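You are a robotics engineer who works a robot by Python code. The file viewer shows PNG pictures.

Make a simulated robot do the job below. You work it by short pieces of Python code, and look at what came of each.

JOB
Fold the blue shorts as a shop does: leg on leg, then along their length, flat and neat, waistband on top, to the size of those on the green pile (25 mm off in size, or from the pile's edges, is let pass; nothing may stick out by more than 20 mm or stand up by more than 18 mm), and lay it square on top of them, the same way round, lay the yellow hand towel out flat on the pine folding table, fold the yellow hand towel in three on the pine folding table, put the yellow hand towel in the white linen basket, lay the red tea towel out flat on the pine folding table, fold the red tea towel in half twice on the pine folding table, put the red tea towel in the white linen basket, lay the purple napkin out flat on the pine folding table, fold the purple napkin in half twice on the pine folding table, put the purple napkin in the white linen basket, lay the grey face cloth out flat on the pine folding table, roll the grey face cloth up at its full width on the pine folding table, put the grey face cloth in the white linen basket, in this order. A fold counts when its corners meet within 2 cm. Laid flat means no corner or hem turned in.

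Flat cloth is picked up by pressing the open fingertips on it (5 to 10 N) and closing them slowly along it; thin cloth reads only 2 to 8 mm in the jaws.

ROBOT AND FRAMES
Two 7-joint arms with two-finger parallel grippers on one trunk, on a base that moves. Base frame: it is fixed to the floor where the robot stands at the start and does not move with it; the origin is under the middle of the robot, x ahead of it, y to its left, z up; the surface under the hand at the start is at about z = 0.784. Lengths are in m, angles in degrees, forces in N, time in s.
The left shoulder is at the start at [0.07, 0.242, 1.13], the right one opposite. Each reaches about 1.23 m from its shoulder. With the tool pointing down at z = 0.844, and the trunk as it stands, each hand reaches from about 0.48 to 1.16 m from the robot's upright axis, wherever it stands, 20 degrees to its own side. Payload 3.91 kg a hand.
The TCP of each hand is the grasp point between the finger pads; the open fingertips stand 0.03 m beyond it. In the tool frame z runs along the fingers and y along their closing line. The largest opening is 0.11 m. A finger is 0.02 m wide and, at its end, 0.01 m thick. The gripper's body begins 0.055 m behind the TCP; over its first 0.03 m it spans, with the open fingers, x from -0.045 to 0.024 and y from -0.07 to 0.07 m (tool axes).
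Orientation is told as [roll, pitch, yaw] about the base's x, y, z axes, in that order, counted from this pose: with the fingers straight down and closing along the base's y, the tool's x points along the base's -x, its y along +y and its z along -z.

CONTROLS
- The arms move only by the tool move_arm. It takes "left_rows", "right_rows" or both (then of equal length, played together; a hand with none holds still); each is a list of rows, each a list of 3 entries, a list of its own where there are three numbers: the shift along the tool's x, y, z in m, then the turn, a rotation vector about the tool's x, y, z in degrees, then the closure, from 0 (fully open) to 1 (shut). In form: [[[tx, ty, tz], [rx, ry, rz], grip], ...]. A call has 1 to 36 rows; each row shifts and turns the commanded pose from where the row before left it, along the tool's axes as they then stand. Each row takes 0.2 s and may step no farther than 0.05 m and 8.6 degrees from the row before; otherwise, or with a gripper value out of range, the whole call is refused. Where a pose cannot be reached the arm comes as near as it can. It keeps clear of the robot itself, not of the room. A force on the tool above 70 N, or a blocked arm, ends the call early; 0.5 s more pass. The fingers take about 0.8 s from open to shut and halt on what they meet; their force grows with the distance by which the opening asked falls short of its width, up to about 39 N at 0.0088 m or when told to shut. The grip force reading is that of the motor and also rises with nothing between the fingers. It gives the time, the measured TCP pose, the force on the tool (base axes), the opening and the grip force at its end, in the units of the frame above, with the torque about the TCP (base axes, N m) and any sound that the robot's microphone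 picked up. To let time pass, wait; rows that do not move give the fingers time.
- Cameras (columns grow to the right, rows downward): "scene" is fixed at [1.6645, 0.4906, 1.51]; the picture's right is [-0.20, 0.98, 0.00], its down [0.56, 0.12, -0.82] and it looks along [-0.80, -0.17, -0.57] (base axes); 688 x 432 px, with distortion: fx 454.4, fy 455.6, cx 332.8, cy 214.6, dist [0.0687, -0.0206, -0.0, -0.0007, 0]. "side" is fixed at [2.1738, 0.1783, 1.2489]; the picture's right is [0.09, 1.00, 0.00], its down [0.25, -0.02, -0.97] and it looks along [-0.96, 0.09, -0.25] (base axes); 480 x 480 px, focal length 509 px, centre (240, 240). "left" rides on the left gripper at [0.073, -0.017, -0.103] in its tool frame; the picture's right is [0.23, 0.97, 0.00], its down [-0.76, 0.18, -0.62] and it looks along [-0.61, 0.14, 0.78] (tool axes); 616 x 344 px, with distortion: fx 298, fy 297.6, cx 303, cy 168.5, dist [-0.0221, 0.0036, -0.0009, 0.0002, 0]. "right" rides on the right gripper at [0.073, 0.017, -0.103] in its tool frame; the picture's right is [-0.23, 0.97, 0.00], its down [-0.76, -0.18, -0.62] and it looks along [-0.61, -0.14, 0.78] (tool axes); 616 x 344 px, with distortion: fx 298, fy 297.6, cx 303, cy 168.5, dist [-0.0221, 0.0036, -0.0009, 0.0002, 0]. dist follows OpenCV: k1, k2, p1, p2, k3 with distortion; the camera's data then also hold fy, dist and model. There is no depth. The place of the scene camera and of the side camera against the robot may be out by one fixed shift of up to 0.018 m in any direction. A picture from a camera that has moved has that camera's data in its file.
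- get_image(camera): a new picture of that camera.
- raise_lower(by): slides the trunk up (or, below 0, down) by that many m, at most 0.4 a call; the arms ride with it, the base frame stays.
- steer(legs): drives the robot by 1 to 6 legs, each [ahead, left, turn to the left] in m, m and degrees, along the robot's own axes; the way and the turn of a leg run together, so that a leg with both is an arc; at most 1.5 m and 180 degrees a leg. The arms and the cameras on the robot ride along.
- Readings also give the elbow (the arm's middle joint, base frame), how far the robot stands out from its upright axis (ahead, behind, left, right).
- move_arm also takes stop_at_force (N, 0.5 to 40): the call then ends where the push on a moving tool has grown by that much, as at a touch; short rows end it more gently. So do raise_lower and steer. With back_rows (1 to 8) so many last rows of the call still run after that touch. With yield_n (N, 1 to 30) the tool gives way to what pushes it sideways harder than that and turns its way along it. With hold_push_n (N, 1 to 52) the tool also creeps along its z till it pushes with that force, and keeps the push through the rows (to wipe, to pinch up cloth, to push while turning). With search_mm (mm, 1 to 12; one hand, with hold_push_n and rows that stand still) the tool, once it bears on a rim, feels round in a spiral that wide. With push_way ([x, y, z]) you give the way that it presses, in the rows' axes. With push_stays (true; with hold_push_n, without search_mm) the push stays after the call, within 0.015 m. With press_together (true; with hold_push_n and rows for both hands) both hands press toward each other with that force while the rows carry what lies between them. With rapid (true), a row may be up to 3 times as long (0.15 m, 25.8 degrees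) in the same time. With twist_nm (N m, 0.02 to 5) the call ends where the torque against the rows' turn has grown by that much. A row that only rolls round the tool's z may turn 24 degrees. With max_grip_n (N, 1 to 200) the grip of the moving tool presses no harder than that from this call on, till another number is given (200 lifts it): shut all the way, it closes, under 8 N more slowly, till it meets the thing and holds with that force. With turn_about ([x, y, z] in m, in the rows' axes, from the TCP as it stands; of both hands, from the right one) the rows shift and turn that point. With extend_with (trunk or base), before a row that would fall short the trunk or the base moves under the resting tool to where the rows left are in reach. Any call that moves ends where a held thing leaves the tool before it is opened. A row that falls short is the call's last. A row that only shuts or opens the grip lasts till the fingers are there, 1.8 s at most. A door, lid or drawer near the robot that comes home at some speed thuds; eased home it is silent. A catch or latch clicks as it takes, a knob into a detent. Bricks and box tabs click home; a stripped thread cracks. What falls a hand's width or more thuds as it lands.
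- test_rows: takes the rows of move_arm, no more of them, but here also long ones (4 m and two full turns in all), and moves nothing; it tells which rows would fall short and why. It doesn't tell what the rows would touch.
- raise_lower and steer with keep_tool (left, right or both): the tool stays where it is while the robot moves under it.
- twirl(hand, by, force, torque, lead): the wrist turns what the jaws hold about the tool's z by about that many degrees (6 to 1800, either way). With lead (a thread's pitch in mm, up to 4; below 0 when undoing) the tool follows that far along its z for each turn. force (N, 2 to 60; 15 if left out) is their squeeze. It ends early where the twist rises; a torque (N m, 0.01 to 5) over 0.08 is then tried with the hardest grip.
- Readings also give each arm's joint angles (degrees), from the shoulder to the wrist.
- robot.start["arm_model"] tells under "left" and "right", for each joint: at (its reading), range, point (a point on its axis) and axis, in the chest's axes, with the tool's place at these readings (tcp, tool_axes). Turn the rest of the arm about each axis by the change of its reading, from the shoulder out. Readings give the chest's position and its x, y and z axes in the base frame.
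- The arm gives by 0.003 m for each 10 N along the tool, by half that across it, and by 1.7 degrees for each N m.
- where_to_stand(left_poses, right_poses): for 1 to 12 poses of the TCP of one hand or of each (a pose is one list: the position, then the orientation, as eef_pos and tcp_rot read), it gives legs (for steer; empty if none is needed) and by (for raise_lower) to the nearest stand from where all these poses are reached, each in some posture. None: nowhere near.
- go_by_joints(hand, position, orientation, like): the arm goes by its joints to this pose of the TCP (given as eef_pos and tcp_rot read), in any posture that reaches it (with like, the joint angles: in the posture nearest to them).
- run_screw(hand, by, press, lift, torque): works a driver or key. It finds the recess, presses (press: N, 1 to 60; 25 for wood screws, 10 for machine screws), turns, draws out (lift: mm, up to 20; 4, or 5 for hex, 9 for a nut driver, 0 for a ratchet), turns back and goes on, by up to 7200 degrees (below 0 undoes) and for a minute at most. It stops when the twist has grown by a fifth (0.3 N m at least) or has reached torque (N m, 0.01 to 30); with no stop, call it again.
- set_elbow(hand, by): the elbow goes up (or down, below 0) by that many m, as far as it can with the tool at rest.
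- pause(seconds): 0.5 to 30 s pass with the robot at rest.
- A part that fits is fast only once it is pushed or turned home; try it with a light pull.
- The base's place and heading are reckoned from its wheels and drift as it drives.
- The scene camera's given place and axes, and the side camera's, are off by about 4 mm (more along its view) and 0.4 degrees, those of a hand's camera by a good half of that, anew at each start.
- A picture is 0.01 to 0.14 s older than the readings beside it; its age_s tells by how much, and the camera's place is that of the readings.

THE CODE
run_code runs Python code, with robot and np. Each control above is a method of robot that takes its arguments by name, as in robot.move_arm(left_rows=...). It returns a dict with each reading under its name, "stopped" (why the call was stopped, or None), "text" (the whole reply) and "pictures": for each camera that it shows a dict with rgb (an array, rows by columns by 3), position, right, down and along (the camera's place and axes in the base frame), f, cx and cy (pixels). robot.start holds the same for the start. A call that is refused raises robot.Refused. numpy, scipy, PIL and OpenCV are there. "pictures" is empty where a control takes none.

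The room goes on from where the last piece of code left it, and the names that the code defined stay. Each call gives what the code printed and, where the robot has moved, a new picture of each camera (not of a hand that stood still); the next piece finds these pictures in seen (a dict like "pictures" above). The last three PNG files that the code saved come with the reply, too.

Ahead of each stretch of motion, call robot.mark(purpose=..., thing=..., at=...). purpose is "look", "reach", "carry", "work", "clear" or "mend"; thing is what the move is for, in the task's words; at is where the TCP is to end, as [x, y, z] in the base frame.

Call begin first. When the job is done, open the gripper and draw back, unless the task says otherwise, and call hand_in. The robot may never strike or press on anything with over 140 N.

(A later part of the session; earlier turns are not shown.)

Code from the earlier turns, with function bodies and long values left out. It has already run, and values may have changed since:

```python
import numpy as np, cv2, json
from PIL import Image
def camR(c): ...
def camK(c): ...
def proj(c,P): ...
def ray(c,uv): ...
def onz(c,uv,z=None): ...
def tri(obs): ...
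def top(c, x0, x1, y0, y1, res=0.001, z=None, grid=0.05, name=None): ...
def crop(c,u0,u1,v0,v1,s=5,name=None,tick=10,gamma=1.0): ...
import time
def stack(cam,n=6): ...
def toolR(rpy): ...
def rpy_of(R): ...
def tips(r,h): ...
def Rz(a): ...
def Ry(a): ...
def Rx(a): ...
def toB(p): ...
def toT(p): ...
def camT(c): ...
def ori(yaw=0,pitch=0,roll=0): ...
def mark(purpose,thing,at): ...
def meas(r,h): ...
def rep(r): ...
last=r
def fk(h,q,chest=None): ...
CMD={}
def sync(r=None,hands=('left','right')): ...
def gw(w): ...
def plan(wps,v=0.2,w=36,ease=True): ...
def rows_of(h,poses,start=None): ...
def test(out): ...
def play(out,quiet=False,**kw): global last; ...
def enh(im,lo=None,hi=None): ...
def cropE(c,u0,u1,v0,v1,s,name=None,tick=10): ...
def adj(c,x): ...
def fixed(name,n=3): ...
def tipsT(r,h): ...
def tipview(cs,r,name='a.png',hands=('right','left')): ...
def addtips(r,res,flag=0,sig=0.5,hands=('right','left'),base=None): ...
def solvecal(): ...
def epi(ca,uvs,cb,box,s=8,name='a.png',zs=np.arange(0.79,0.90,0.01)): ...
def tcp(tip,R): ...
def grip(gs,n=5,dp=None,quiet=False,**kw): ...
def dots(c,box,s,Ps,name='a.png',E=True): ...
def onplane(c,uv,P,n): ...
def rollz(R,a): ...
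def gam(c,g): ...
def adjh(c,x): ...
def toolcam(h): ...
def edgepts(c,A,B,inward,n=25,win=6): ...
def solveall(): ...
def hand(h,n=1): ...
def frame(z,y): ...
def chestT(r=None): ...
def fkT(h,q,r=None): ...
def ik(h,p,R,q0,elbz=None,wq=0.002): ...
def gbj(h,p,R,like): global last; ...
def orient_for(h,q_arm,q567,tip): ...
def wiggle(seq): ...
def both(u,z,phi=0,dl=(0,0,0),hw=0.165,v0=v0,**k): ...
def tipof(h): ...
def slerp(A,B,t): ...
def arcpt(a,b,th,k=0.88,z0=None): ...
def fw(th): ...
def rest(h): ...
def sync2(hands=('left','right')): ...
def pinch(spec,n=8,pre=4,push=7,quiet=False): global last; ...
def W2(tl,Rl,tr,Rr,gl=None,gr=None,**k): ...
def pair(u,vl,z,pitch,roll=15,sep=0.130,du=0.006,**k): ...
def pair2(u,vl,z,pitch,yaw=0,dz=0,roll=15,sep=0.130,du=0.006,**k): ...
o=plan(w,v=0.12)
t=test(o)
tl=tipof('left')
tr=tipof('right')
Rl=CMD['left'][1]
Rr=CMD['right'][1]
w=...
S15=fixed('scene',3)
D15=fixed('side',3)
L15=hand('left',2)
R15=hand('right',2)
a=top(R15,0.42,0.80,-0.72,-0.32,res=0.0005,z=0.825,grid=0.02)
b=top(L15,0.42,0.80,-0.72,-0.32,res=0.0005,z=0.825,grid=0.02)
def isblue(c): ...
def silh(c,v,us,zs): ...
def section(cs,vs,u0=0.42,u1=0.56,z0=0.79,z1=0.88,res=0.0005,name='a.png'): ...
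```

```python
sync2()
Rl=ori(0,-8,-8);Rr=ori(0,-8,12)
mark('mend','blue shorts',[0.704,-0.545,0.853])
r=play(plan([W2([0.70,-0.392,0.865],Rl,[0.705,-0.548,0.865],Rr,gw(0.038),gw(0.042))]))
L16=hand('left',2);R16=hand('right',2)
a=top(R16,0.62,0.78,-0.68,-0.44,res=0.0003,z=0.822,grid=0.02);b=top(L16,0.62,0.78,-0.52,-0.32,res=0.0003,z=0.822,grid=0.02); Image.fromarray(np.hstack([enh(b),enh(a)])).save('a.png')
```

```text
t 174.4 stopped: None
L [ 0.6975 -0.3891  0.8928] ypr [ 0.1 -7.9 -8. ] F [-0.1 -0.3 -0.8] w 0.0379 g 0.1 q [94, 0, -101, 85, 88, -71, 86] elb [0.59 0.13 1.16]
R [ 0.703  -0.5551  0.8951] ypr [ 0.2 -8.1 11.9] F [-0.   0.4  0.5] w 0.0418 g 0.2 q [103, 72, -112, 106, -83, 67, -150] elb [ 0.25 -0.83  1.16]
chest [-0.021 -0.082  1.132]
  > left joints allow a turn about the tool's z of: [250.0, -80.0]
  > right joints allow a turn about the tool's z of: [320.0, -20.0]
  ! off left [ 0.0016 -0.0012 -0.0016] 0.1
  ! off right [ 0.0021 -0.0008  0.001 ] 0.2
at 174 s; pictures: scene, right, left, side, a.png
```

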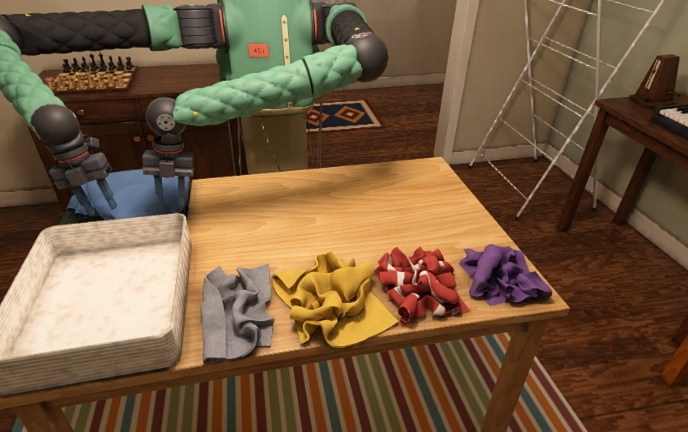

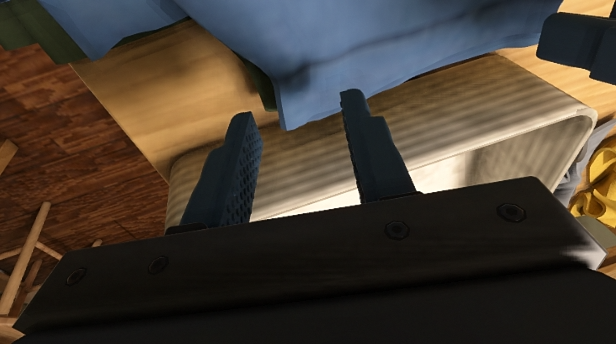

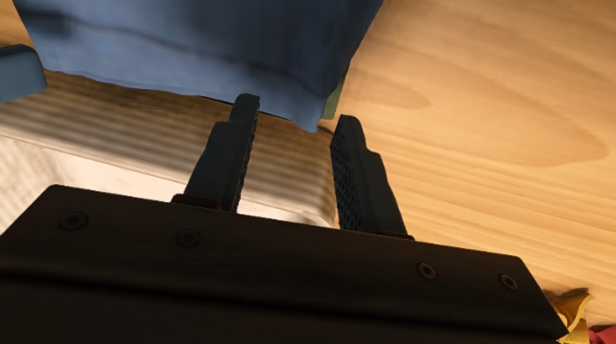

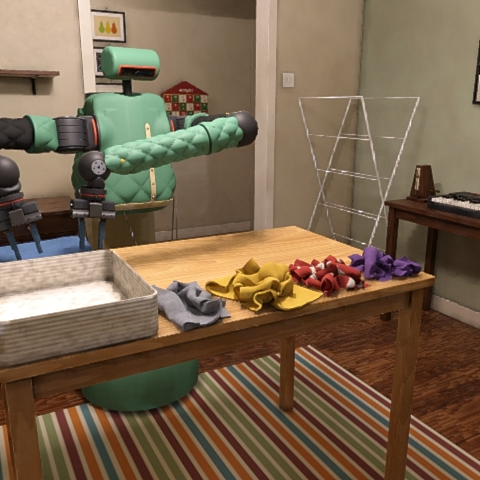

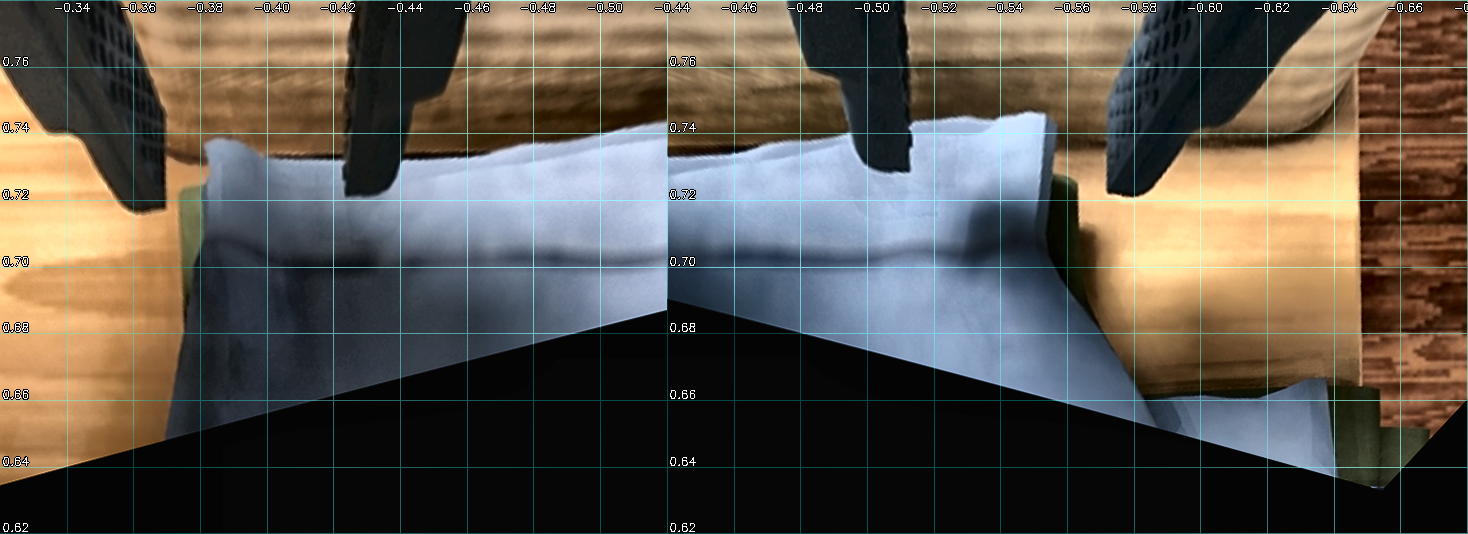

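```python
r=play(plan([W2([0.711,-0.393,0.825],Rl,[0.717,-0.545,0.825],Rr)],v=0.08),quiet=True)
r=pinch({'left':([0,-0.008,0],ori(0,-8,-14)),'right':([0,0.010,0],ori(0,-8,15))},n=7,pre=3,push=5)
```

```text
t 178.2 stopped: None
L [ 0.7096 -0.395   0.8512] ypr [ -0.3  -7.6 -13.9] F [-0.1  1.8  3.8] w 0.0073 g 11.4 q [90, 1, -101, 84, 85, -64, 84] elb [0.6  0.14 1.12]
R [ 0.7161 -0.5429  0.8514] ypr [ 0.  -7.9 15.2] F [-0.4 -2.2  3.9] w 0.0082 g 6.9 q [100, 70, -113, 104, -80, 62, -152] elb [ 0.27 -0.82  1.15]
chest [-0.022 -0.082  1.128]
  > left joints allow a turn about the tool's z of: [250.0, -90.0]
  > right joints allow a turn about the tool's z of: [330.0, -20.0]
left tip [ 0.7134 -0.4022  0.8223]
right tip [ 0.7201 -0.535   0.8227]
at 178 s; pictures: scene, right, left, side
```

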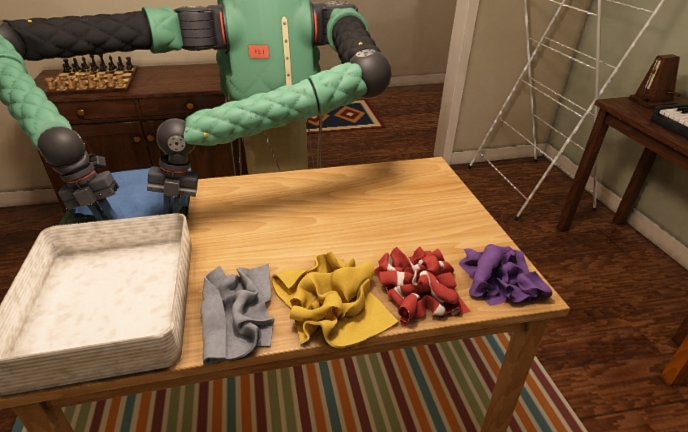

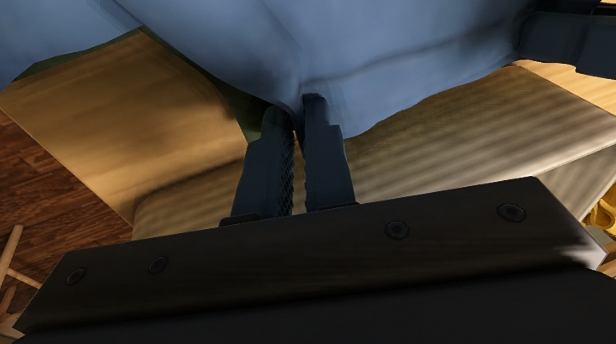

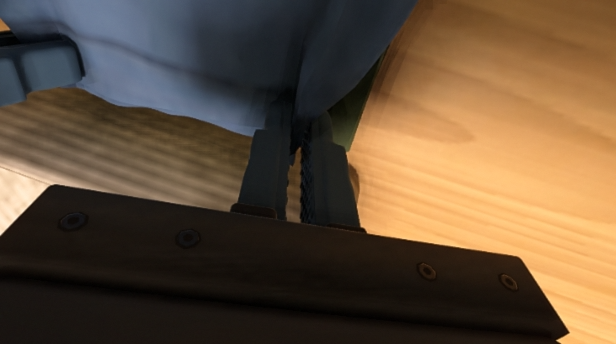

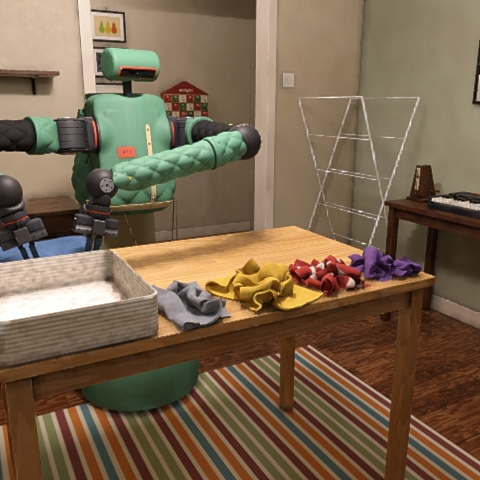

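```python
sync2()
mark('mend','blue shorts',[0.72,-0.56,1.34])
w=[pair2(0.69,-0.404,0.92,-12),pair2(0.63,-0.408,1.04,-22),pair2(0.61,-0.415,1.17,-34,dz=0.003),pair2(0.66,-0.425,1.28,-43,yaw=-8,dz=0.008),pair2(0.748,-0.434,1.315,-45,yaw=-17,dz=0.010)]
o=plan(w,v=0.16); t=test(o); print(t)
if t.startswith('every'):
    r=play(o); time.sleep(2)
    S14=fixed('scene',3);D14=fixed('side',3)
    a=cropE(S14,20,200,130,240,6);b=cropE(D14,0,180,200,270,6); Image.fromarray(np.vstack([a,b])).save('a.png')
```

```text
every row is in reach
t 183.4 stopped: None
L [ 0.7498 -0.4179  1.3285] ypr [-12.2 -45.1 -21.5] F [ 0.5 -0.9 -1.9] w 0.0063 g 6.9 q [114, 4, -85, 83, 80, -62, 67] elb [0.55 0.16 1.35]
R [ 0.7095 -0.5606  1.3395] ypr [-12.  -45.2   8.5] F [-0.2 -0.5 -1. ] w 0.0055 g 39.1 q [126, 72, -94, 108, -97, 79, -134] elb [ 0.22 -0.82  1.25]
chest [-0.021 -0.084  1.131]
  > left joints allow a turn about the tool's z of: [240.0, -130.0]
  > right joints allow a turn about the tool's z of: [300.0, -30.0]
  ! off left [ 0.0026  0.0033 -0.0013] 0.4
at 188 s; pictures: scene, right, left, side, a.png
```

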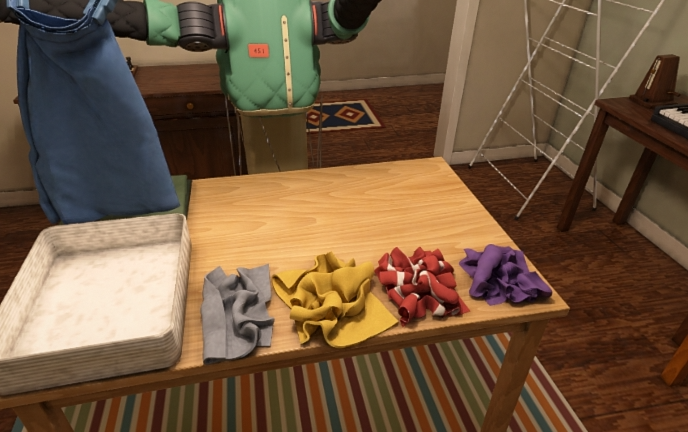

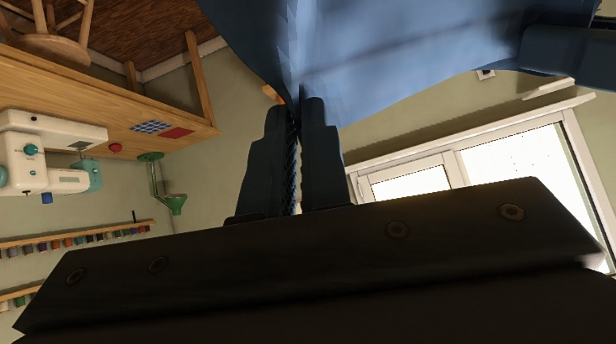

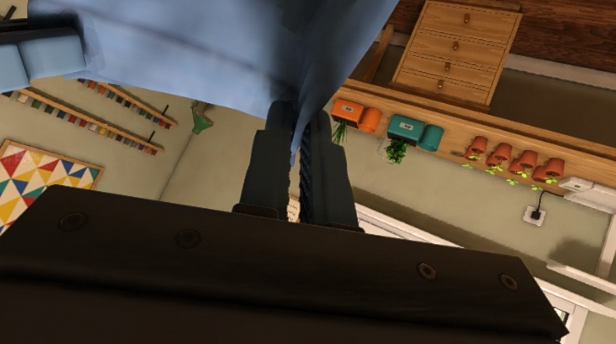

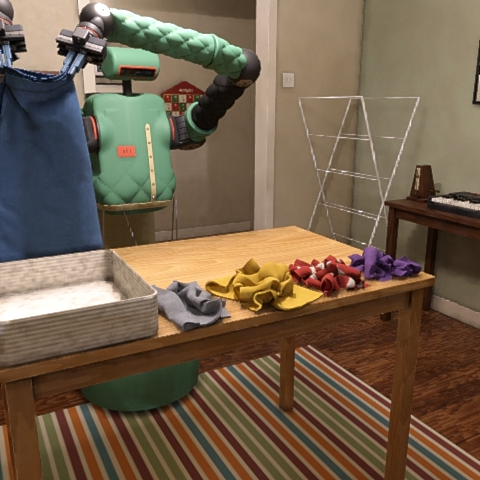

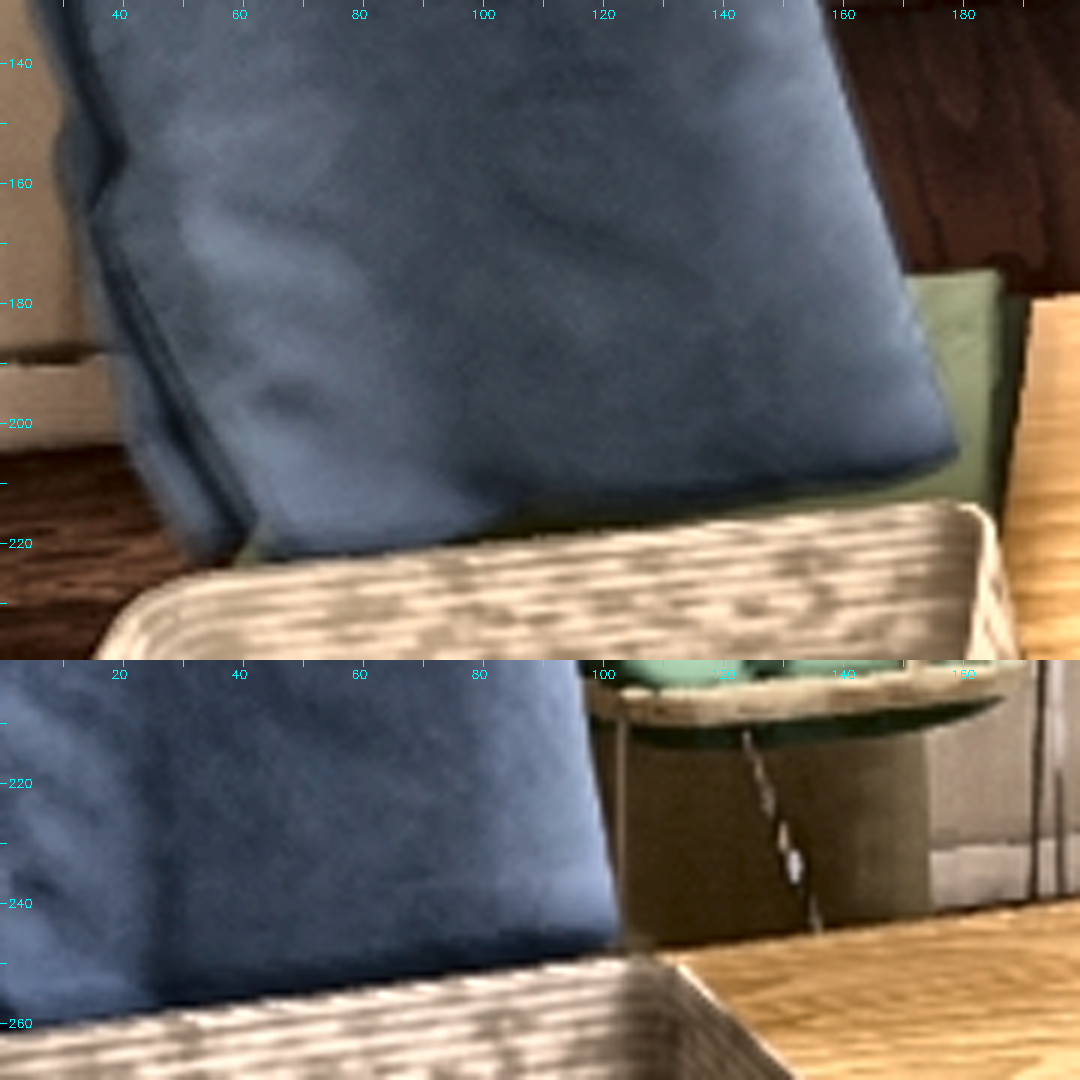

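```python
print(tri([(S14,(179,205)),(D14,(102.5,246))]))
mark('mend','blue shorts',[0.53,-0.55,1.2])
w=[pair2(0.738,-0.448,1.283,-45,yaw=-16,dz=0.010),pair2(0.68,-0.445,1.25,-42,yaw=-11,dz=0.008),pair2(0.60,-0.430,1.215,-36,yaw=-4,dz=0.004),pair2(0.538,-0.418,1.183,-30,yaw=0,dz=0.001)]
r=play(plan(w,v=0.1)); time.sleep(1)
S14=fixed('scene',3);D14=fixed('side',3)
a=cropE(S14,20,200,130,240,8,'a.png')
```

```text
(array([ 0.72747213, -0.36697511,  0.87341782]), [[0.3, 0.3], [-0.3, -0.2]])
t 193.0 stopped: None
L [ 0.5229 -0.4088  1.2074] ypr [  0.5 -30.1 -15.7] F [-0.5  0.1 -0.4] w 0.0063 g 7.1 q [117, 1, -87, 106, 84, -79, 106] elb [0.53 0.14 1.38]
R [ 0.5257 -0.5557  1.207 ] ypr [  0.6 -30.1  14.1] F [-0.7 -0.2 -1.3] w 0.0055 g 39.3 q [121, 91, -90, 127, -78, 83, -145] elb [ 0.08 -0.86  1.15]
chest [-0.024 -0.084  1.131]
  > left joints allow a turn about the tool's z of: [270.0, -70.0]
  > right joints allow a turn about the tool's z of: [310.0, -20.0]
  ! off left [ 0.0024  0.0012 -0.0001] 0.2
at 194 s; pictures: scene, right, left, side, a.png
```

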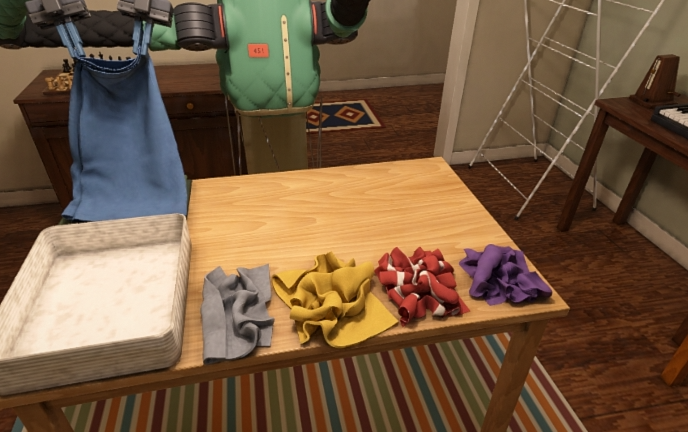

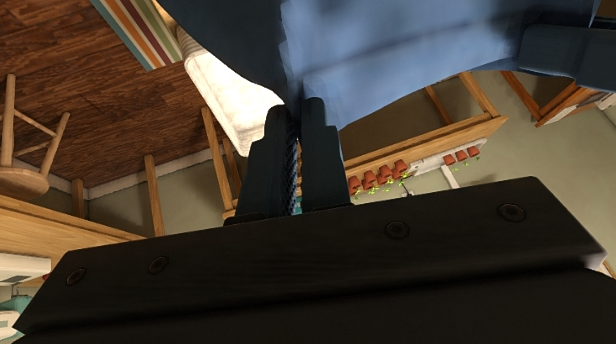

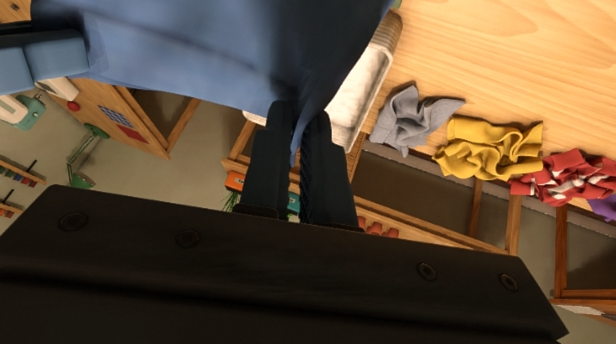

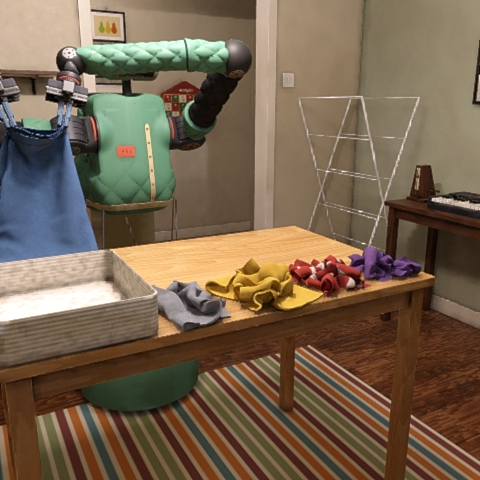

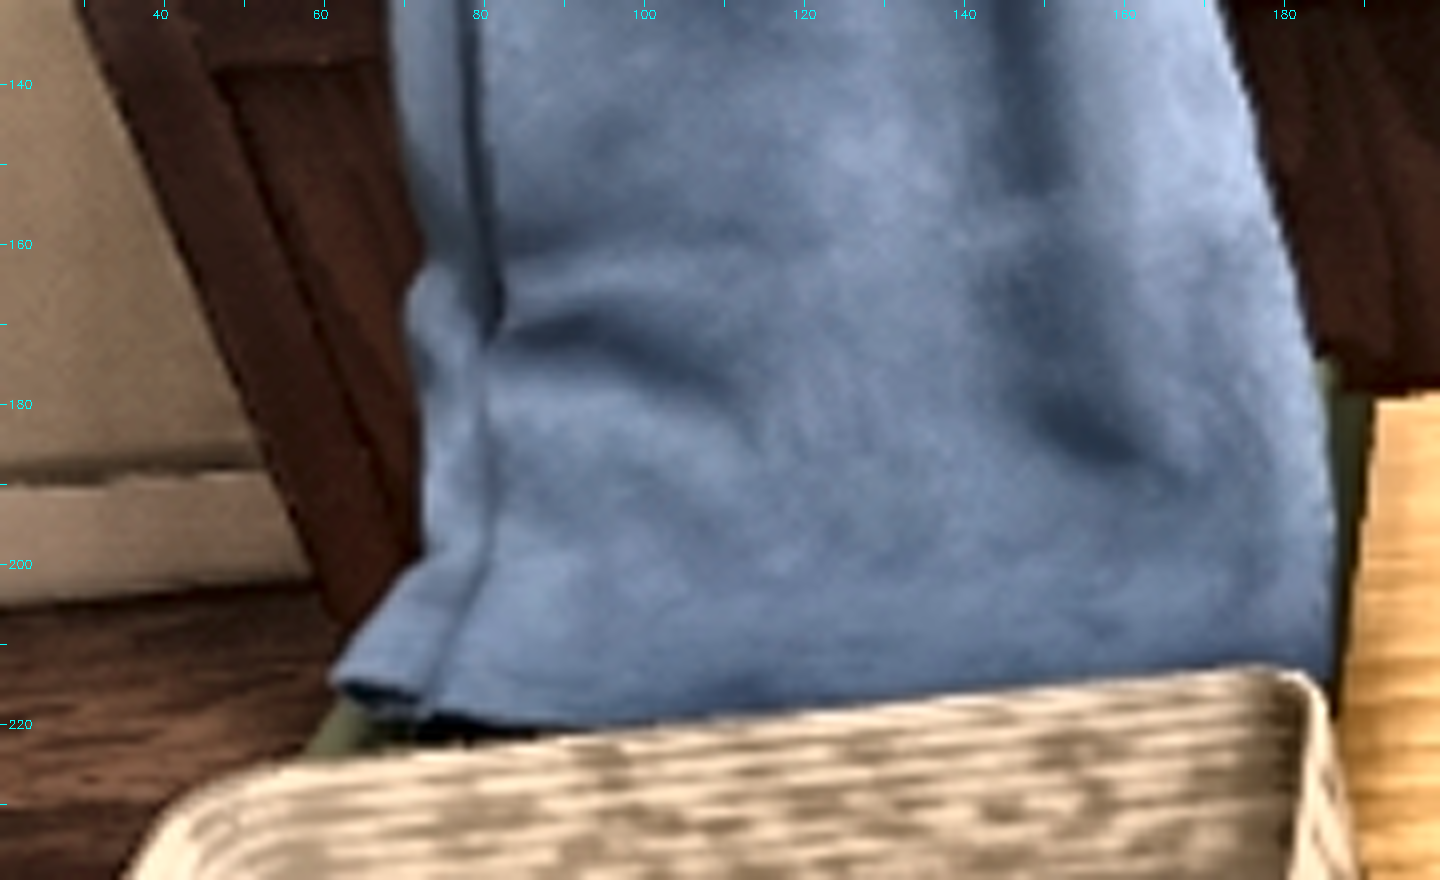

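```python
mark('work','blue shorts',[0.71,-0.54,0.853])
w=[pair2(0.502,-0.418,1.13,-28),pair2(0.497,-0.417,1.08,-26),pair2(0.555,-0.413,1.035,-20),pair2(0.63,-0.409,0.98,-14),pair2(0.685,-0.405,0.91,-10,du=0.004),pair2(0.708,-0.404,0.85,-8,du=0.003),pair2(0.710,-0.404,0.825,-8,du=0.003,v=0.05)]
r=play(plan(w,v=0.13),quiet=True)
tl=tipof('left');tr=tipof('right');Rl=CMD['left'][1];Rr=CMD['right'][1]
w=[W2(tl+[0,0.011,-0.001],Rl,tr+[0,-0.011,-0.001],Rr,gw(0.028),gw(0.028),n=3),
   W2([tl[0]+0.003,-0.364,0.821],Rl,[tr[0]+0.004,-0.572,0.821],Rr,gw(0.032),gw(0.032),v=0.04)]
r=play(plan(w))
```

```text
! off left [0.0006 0.0024 0.0023] 0.4
t 200.9 stopped: None
L [ 0.7075 -0.356   0.8484] ypr [ -0.   -8.2 -15.5] F [-0.2 -0.3  1.6] w 0.0315 g 0.3 q [90, 6, -101, 89, 84, -62, 85] elb [0.59 0.18 1.12]
R [ 0.7101 -0.5785  0.8504] ypr [ 0.  -8.3 15. ] F [-2.1  3.4  4.7] w 0.0309 g 0.0 q [101, 72, -114, 102, -79, 62, -156] elb [ 0.25 -0.82  1.15]
chest [-0.021 -0.082  1.128]
  > left joints allow a turn about the tool's z of: [250.0, -90.0]
  > right joints allow a turn about the tool's z of: [330.0, -10.0]
at 201 s; pictures: scene, right, left, side
```

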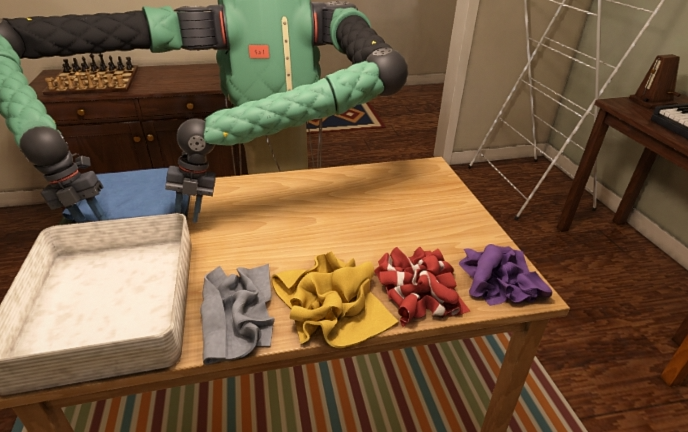

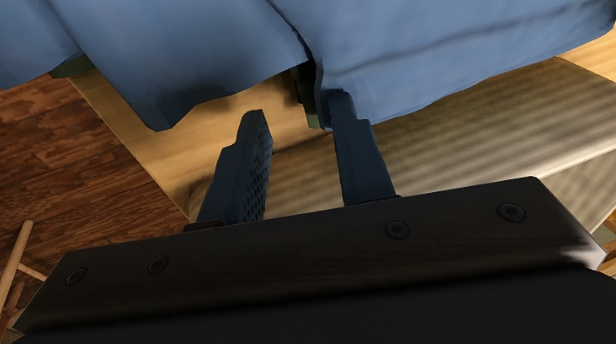

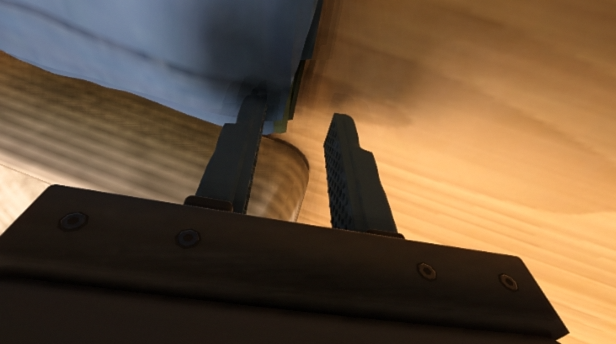

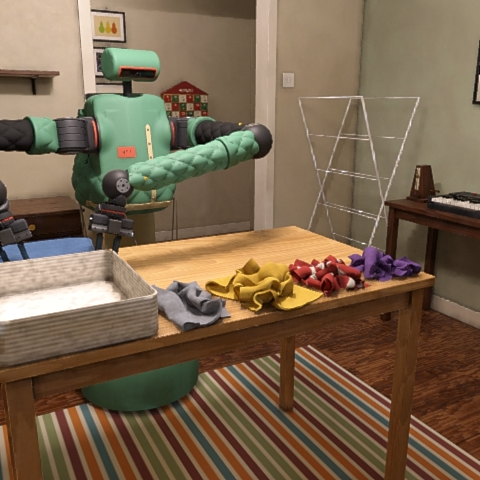

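```python
def press(hands,n=4,push=7,quiet=True):
    global last
    r=robot.move_arm(**{h+'_rows':[[[0,0,0],[0,0,0],CMD[h][2]]]*n for h in hands},hold_push_n=push); last=r; sync(r,hands)
    print([(h,tipof(h).round(4),toT(r[h+'_ft_force']).round(1)) for h in hands])
    if not quiet: rep(r)
press(['left','right'],3,7)
tl=tipof('left');tr=tipof('right')
mark('clear','blue shorts',[0.50,-0.60,1.02])
w=[W2(tl+[-0.003,0.008,0.05],Rl,tr+[-0.003,-0.008,0.05],Rr,v=0.12),
   W2([0.60,-0.31,0.99],ori(-80,8,0),[0.50,-0.56,1.0],ori(0,6,0),gw(0.11),gw(0.11))]
r=play(plan(w))
S15=fixed('scene',3);D15=fixed('side',3);L15=hand('left',2);R15=hand('right',2)
a=top(R15,0.42,0.80,-0.72,-0.32,res=0.0005,z=0.825,grid=0.02);b=top(L15,0.42,0.80,-0.72,-0.32,res=0.0005,z=0.825,grid=0.02); Image.fromarray(np.hstack([b,a])).save('b.png')
section([S15,D15,R15,L15],[-0.39,-0.43,-0.50,-0.58,-0.64])
```

```text
[('left', array([ 0.7138, -0.3644,  0.8181]), array([0.3, 2.3, 5.8])), ('right', array([ 0.7142, -0.5707,  0.8214]), array([-2.5,  4.8,  7.4]))]
t 205.2 stopped: None
L [ 0.6015 -0.3156  1.0186] ypr [-79.9   8.7   0. ] F [0.1 0.2 0.3] w 0.1097 g 0.0 q [101, 4, -94, 95, 103, -94, 11] elb [0.59 0.16 1.23]
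R [ 0.5047 -0.5595  1.0271] ypr [-0.1  6.1  0.2] F [0.2 0.7 0.2] w 0.1097 g 0.0 q [114, 85, -106, 126, -79, 101, -138] elb [ 0.14 -0.86  1.16]
chest [-0.023 -0.083  1.134]
  > left joints allow a turn about the tool's z of: [180.0, -180.0]
  > right joints allow a turn about the tool's z of: [310.0, -30.0]
  ! off right [ 0.0016  0.0005 -0.0027] 0.3
at 205 s; pictures: scene, right, left, side, b.png, a.png
```

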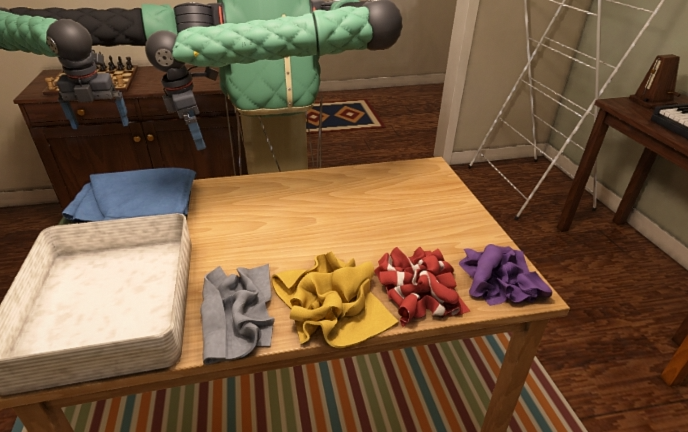

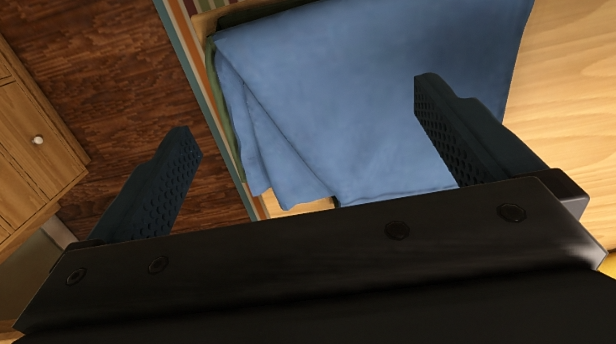

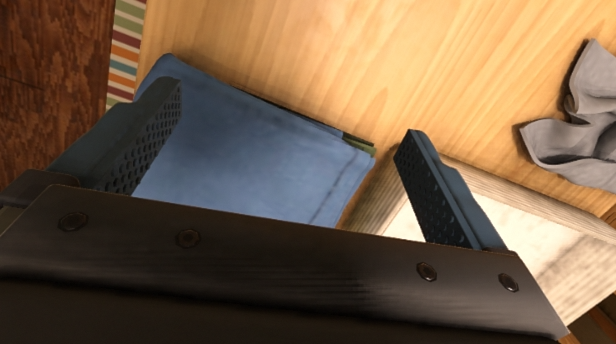

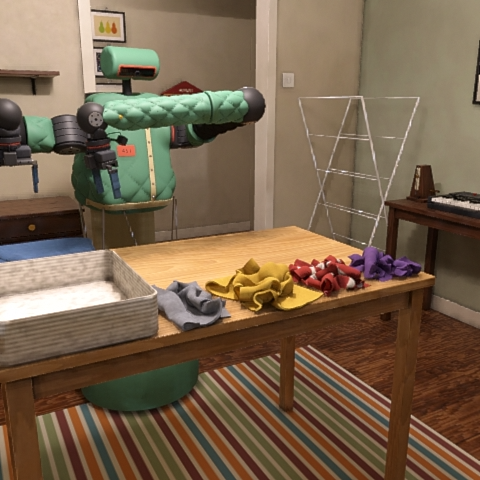

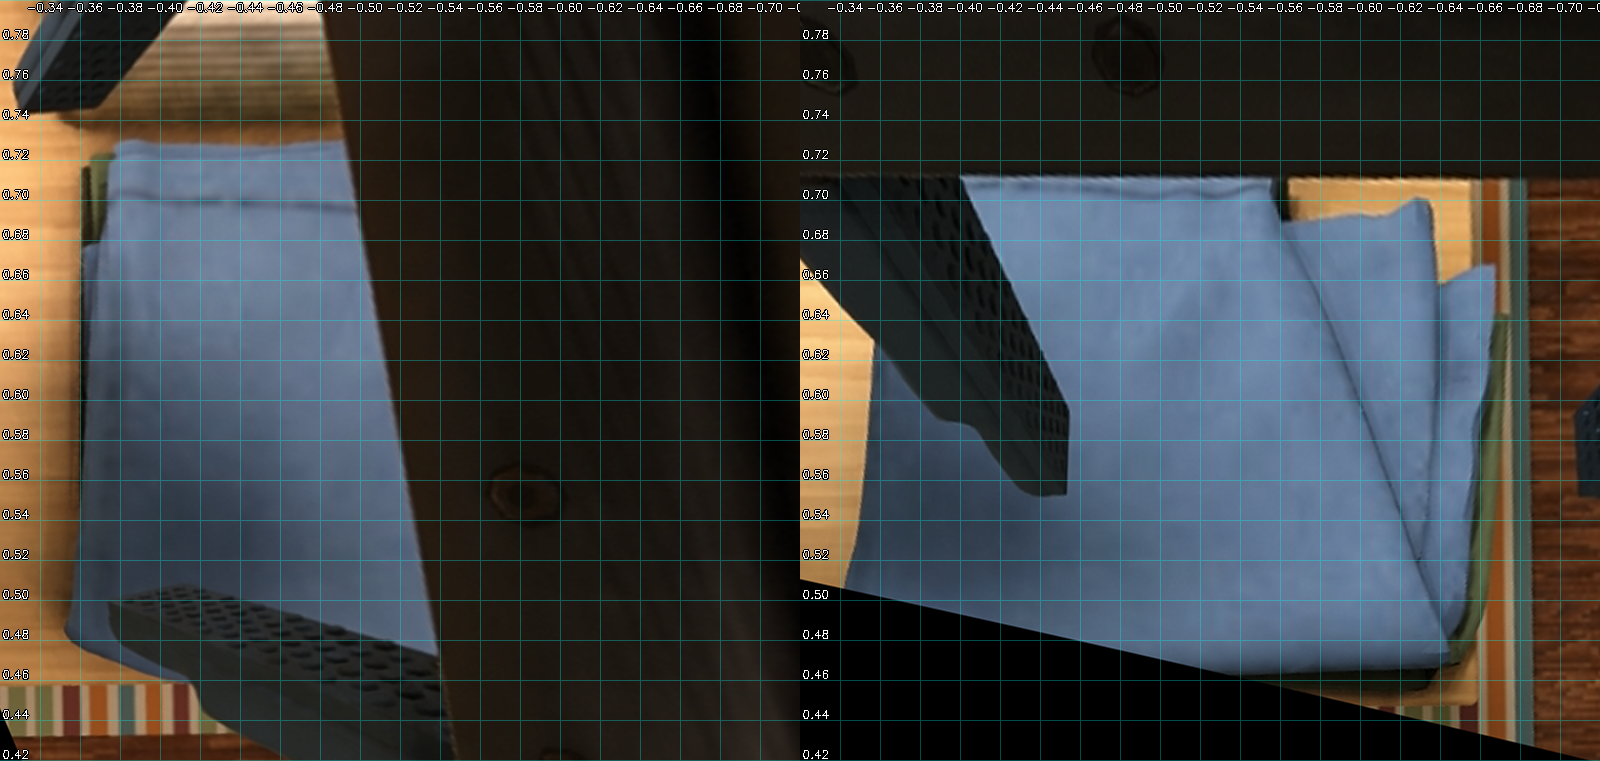

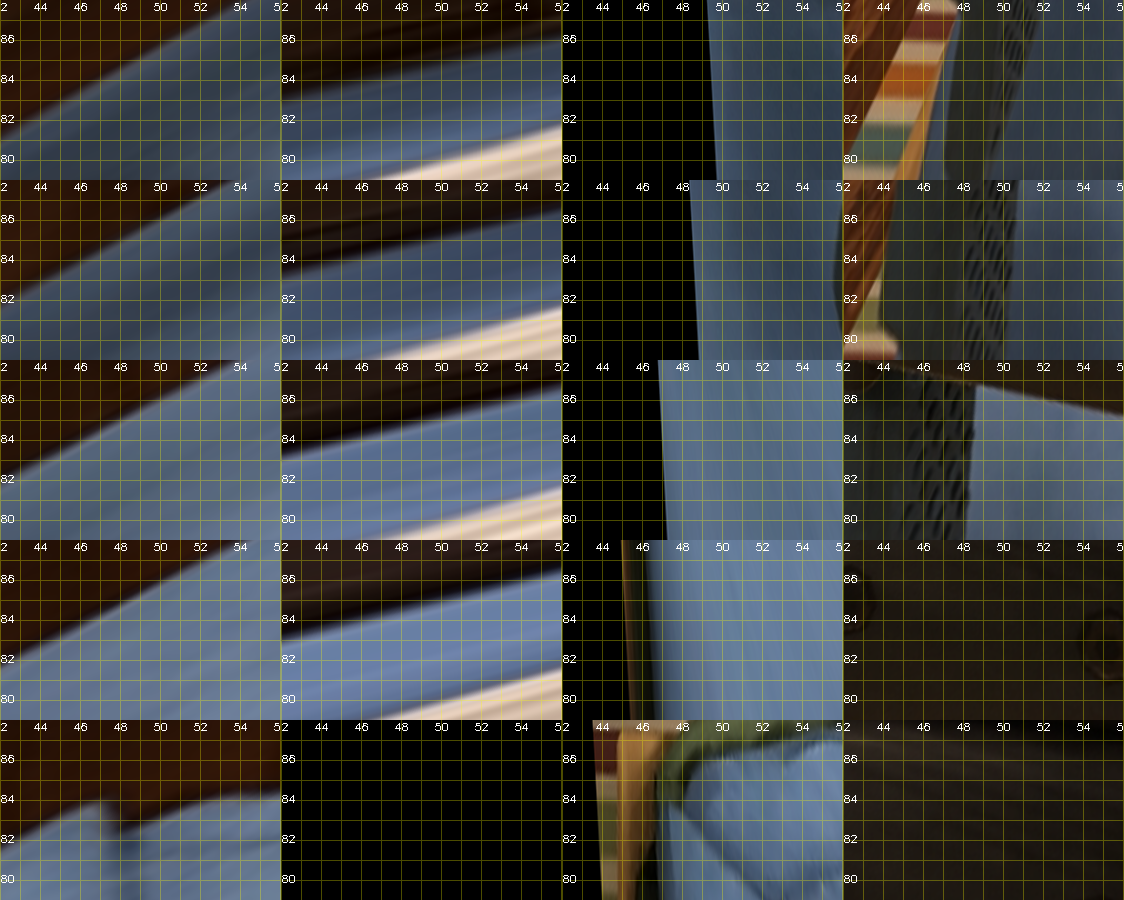

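```python
sync2()
R0h=ori(0,0,0)
w=[W2([0.482,-0.412,0.88],R0h,[0.484,-0.588,0.88],R0h,gw(0.065),gw(0.065)),W2([0.482,-0.412,0.838],R0h,[0.484,-0.588,0.838],R0h,v=0.07)]
o=plan(w); t=test(o); print(t)
if t.startswith('every'):
    mark('work','blue shorts',[0.484,-0.605,0.86])
    r=play(o,quiet=True)
    press(['left','right'],4,4,quiet=False)
    S16=fixed('scene',2); cropE(S16,50,210,140,230,8,'a.png')
```

```text
every row is in reach
  ! off right [-0.0002 -0.0027 -0.0012] 0.4
[('left', array([ 0.4817, -0.4116,  0.8331]), array([-0.1, -0.1,  2.4])), ('right', array([ 0.4838, -0.59  ,  0.8337]), array([ 0.1, -0.3,  0.8]))]
t 210.1 stopped: None
L [ 0.4818 -0.4117  0.8631] ypr [0.1 0.2 0.2] F [-0.1 -0.1  2.4] w 0.065 g 0.6 q [98, -7, -105, 100, 96, -72, 105] elb [0.58 0.06 1.2 ]
R [ 0.4839 -0.5899  0.8637] ypr [ 0.1  0.3 -0.2] F [ 0.1 -0.3  0.8] w 0.0646 g 0.1 q [102, 91, -112, 129, -96, 83, -142] elb [ 0.08 -0.86  1.12]
chest [-0.025 -0.084  1.131]
  > left joints allow a turn about the tool's z of: [270.0, -70.0]
  > right joints allow a turn about the tool's z of: [310.0, -30.0]
at 210 s; pictures: scene, right, left, side, a.png
```

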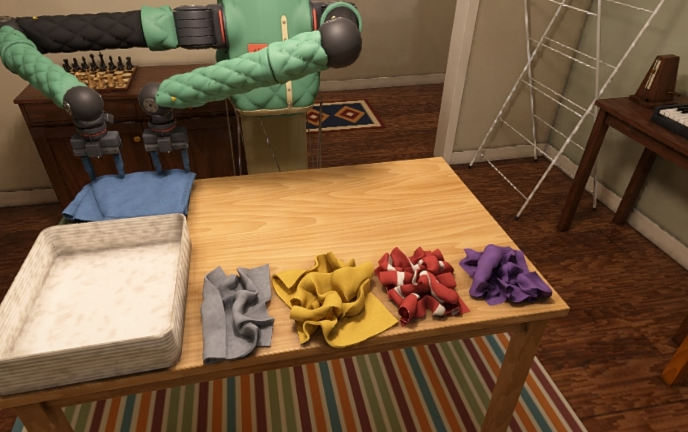

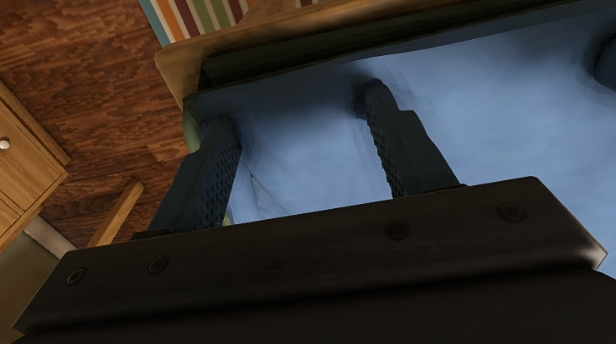

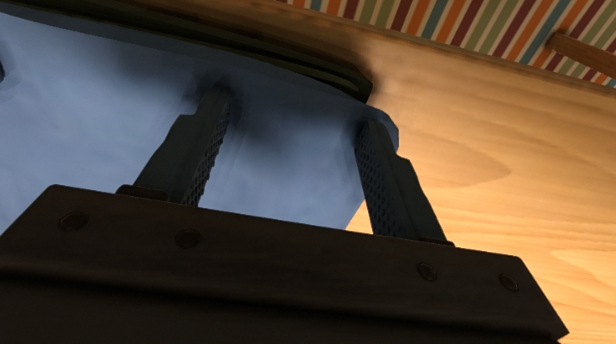

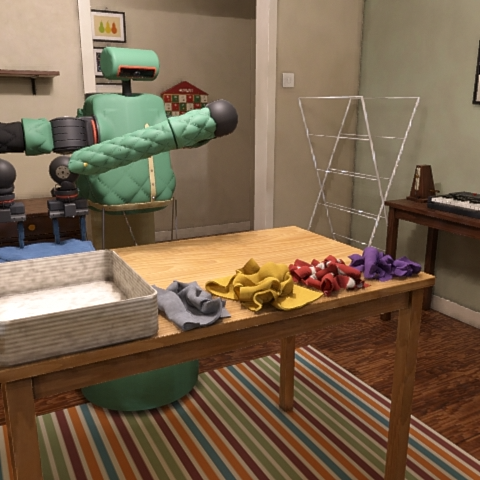

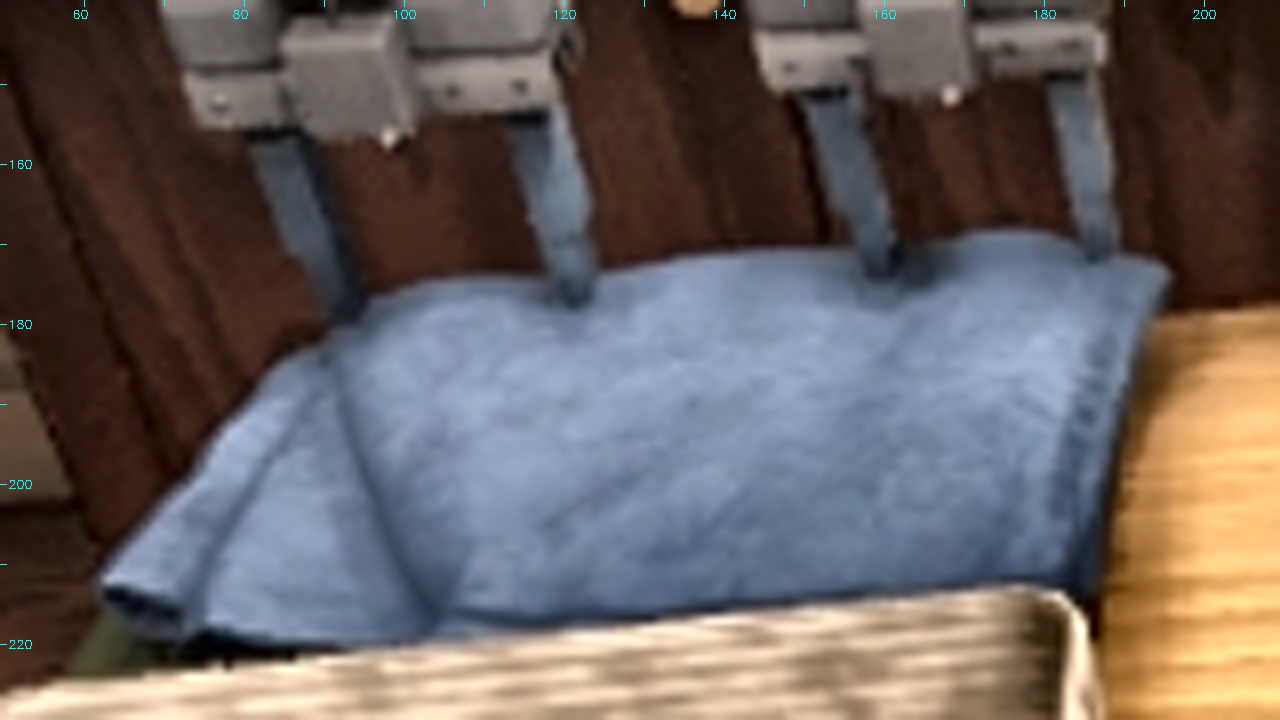

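```python
def slide(ds,n=6,push=4,pre=1):
    global last
    rows={}
    for h,d in ds.items():
        R=CMD[h][1]; rows[h+'_rows']=[[[0,0,0],[0,0,0],CMD[h][2]]]*pre+[[(R.T@np.array(d,float)/n).tolist(),[0,0,0],CMD[h][2]]]*n
    r=robot.move_arm(**rows,hold_push_n=push); last=r; sync(r,list(ds)); rep(r); return r
r=slide({'left':[0.001,-0.019,0],'right':[0,-0.018,0]},push=3.5,pre=2)
S16=fixed('scene',2); cropE(S16,50,210,140,230,8,'a.png')
L16=hand('left');R16=hand('right')
a=top(R16,0.42,0.62,-0.72,-0.48,res=0.0003,z=0.822,grid=0.02);b=top(L16,0.42,0.62,-0.54,-0.30,res=0.0003,z=0.822,grid=0.02); Image.fromarray(np.hstack([b,a])).save('b.png')
```

```text
t 212.2 stopped: None
L [ 0.4842 -0.4314  0.8599] ypr [0.2 0.3 0.1] F [0.4 0.7 1.2] w 0.065 g 0.4 q [97, -9, -105, 98, 96, -73, 105] elb [0.58 0.05 1.19]
R [ 0.484  -0.6085  0.8577] ypr [ 0.1  0.3 -0.1] F [-0.3  1.   1.1] w 0.0647 g 0.1 q [101, 92, -111, 128, -97, 83, -144] elb [ 0.07 -0.86  1.12]
chest [-0.025 -0.084  1.131]
  > left joints allow a turn about the tool's z of: [270.0, -70.0]
  > right joints allow a turn about the tool's z of: [310.0, -20.0]
at 213 s; pictures: scene, right, left, side, a.png, b.png
```

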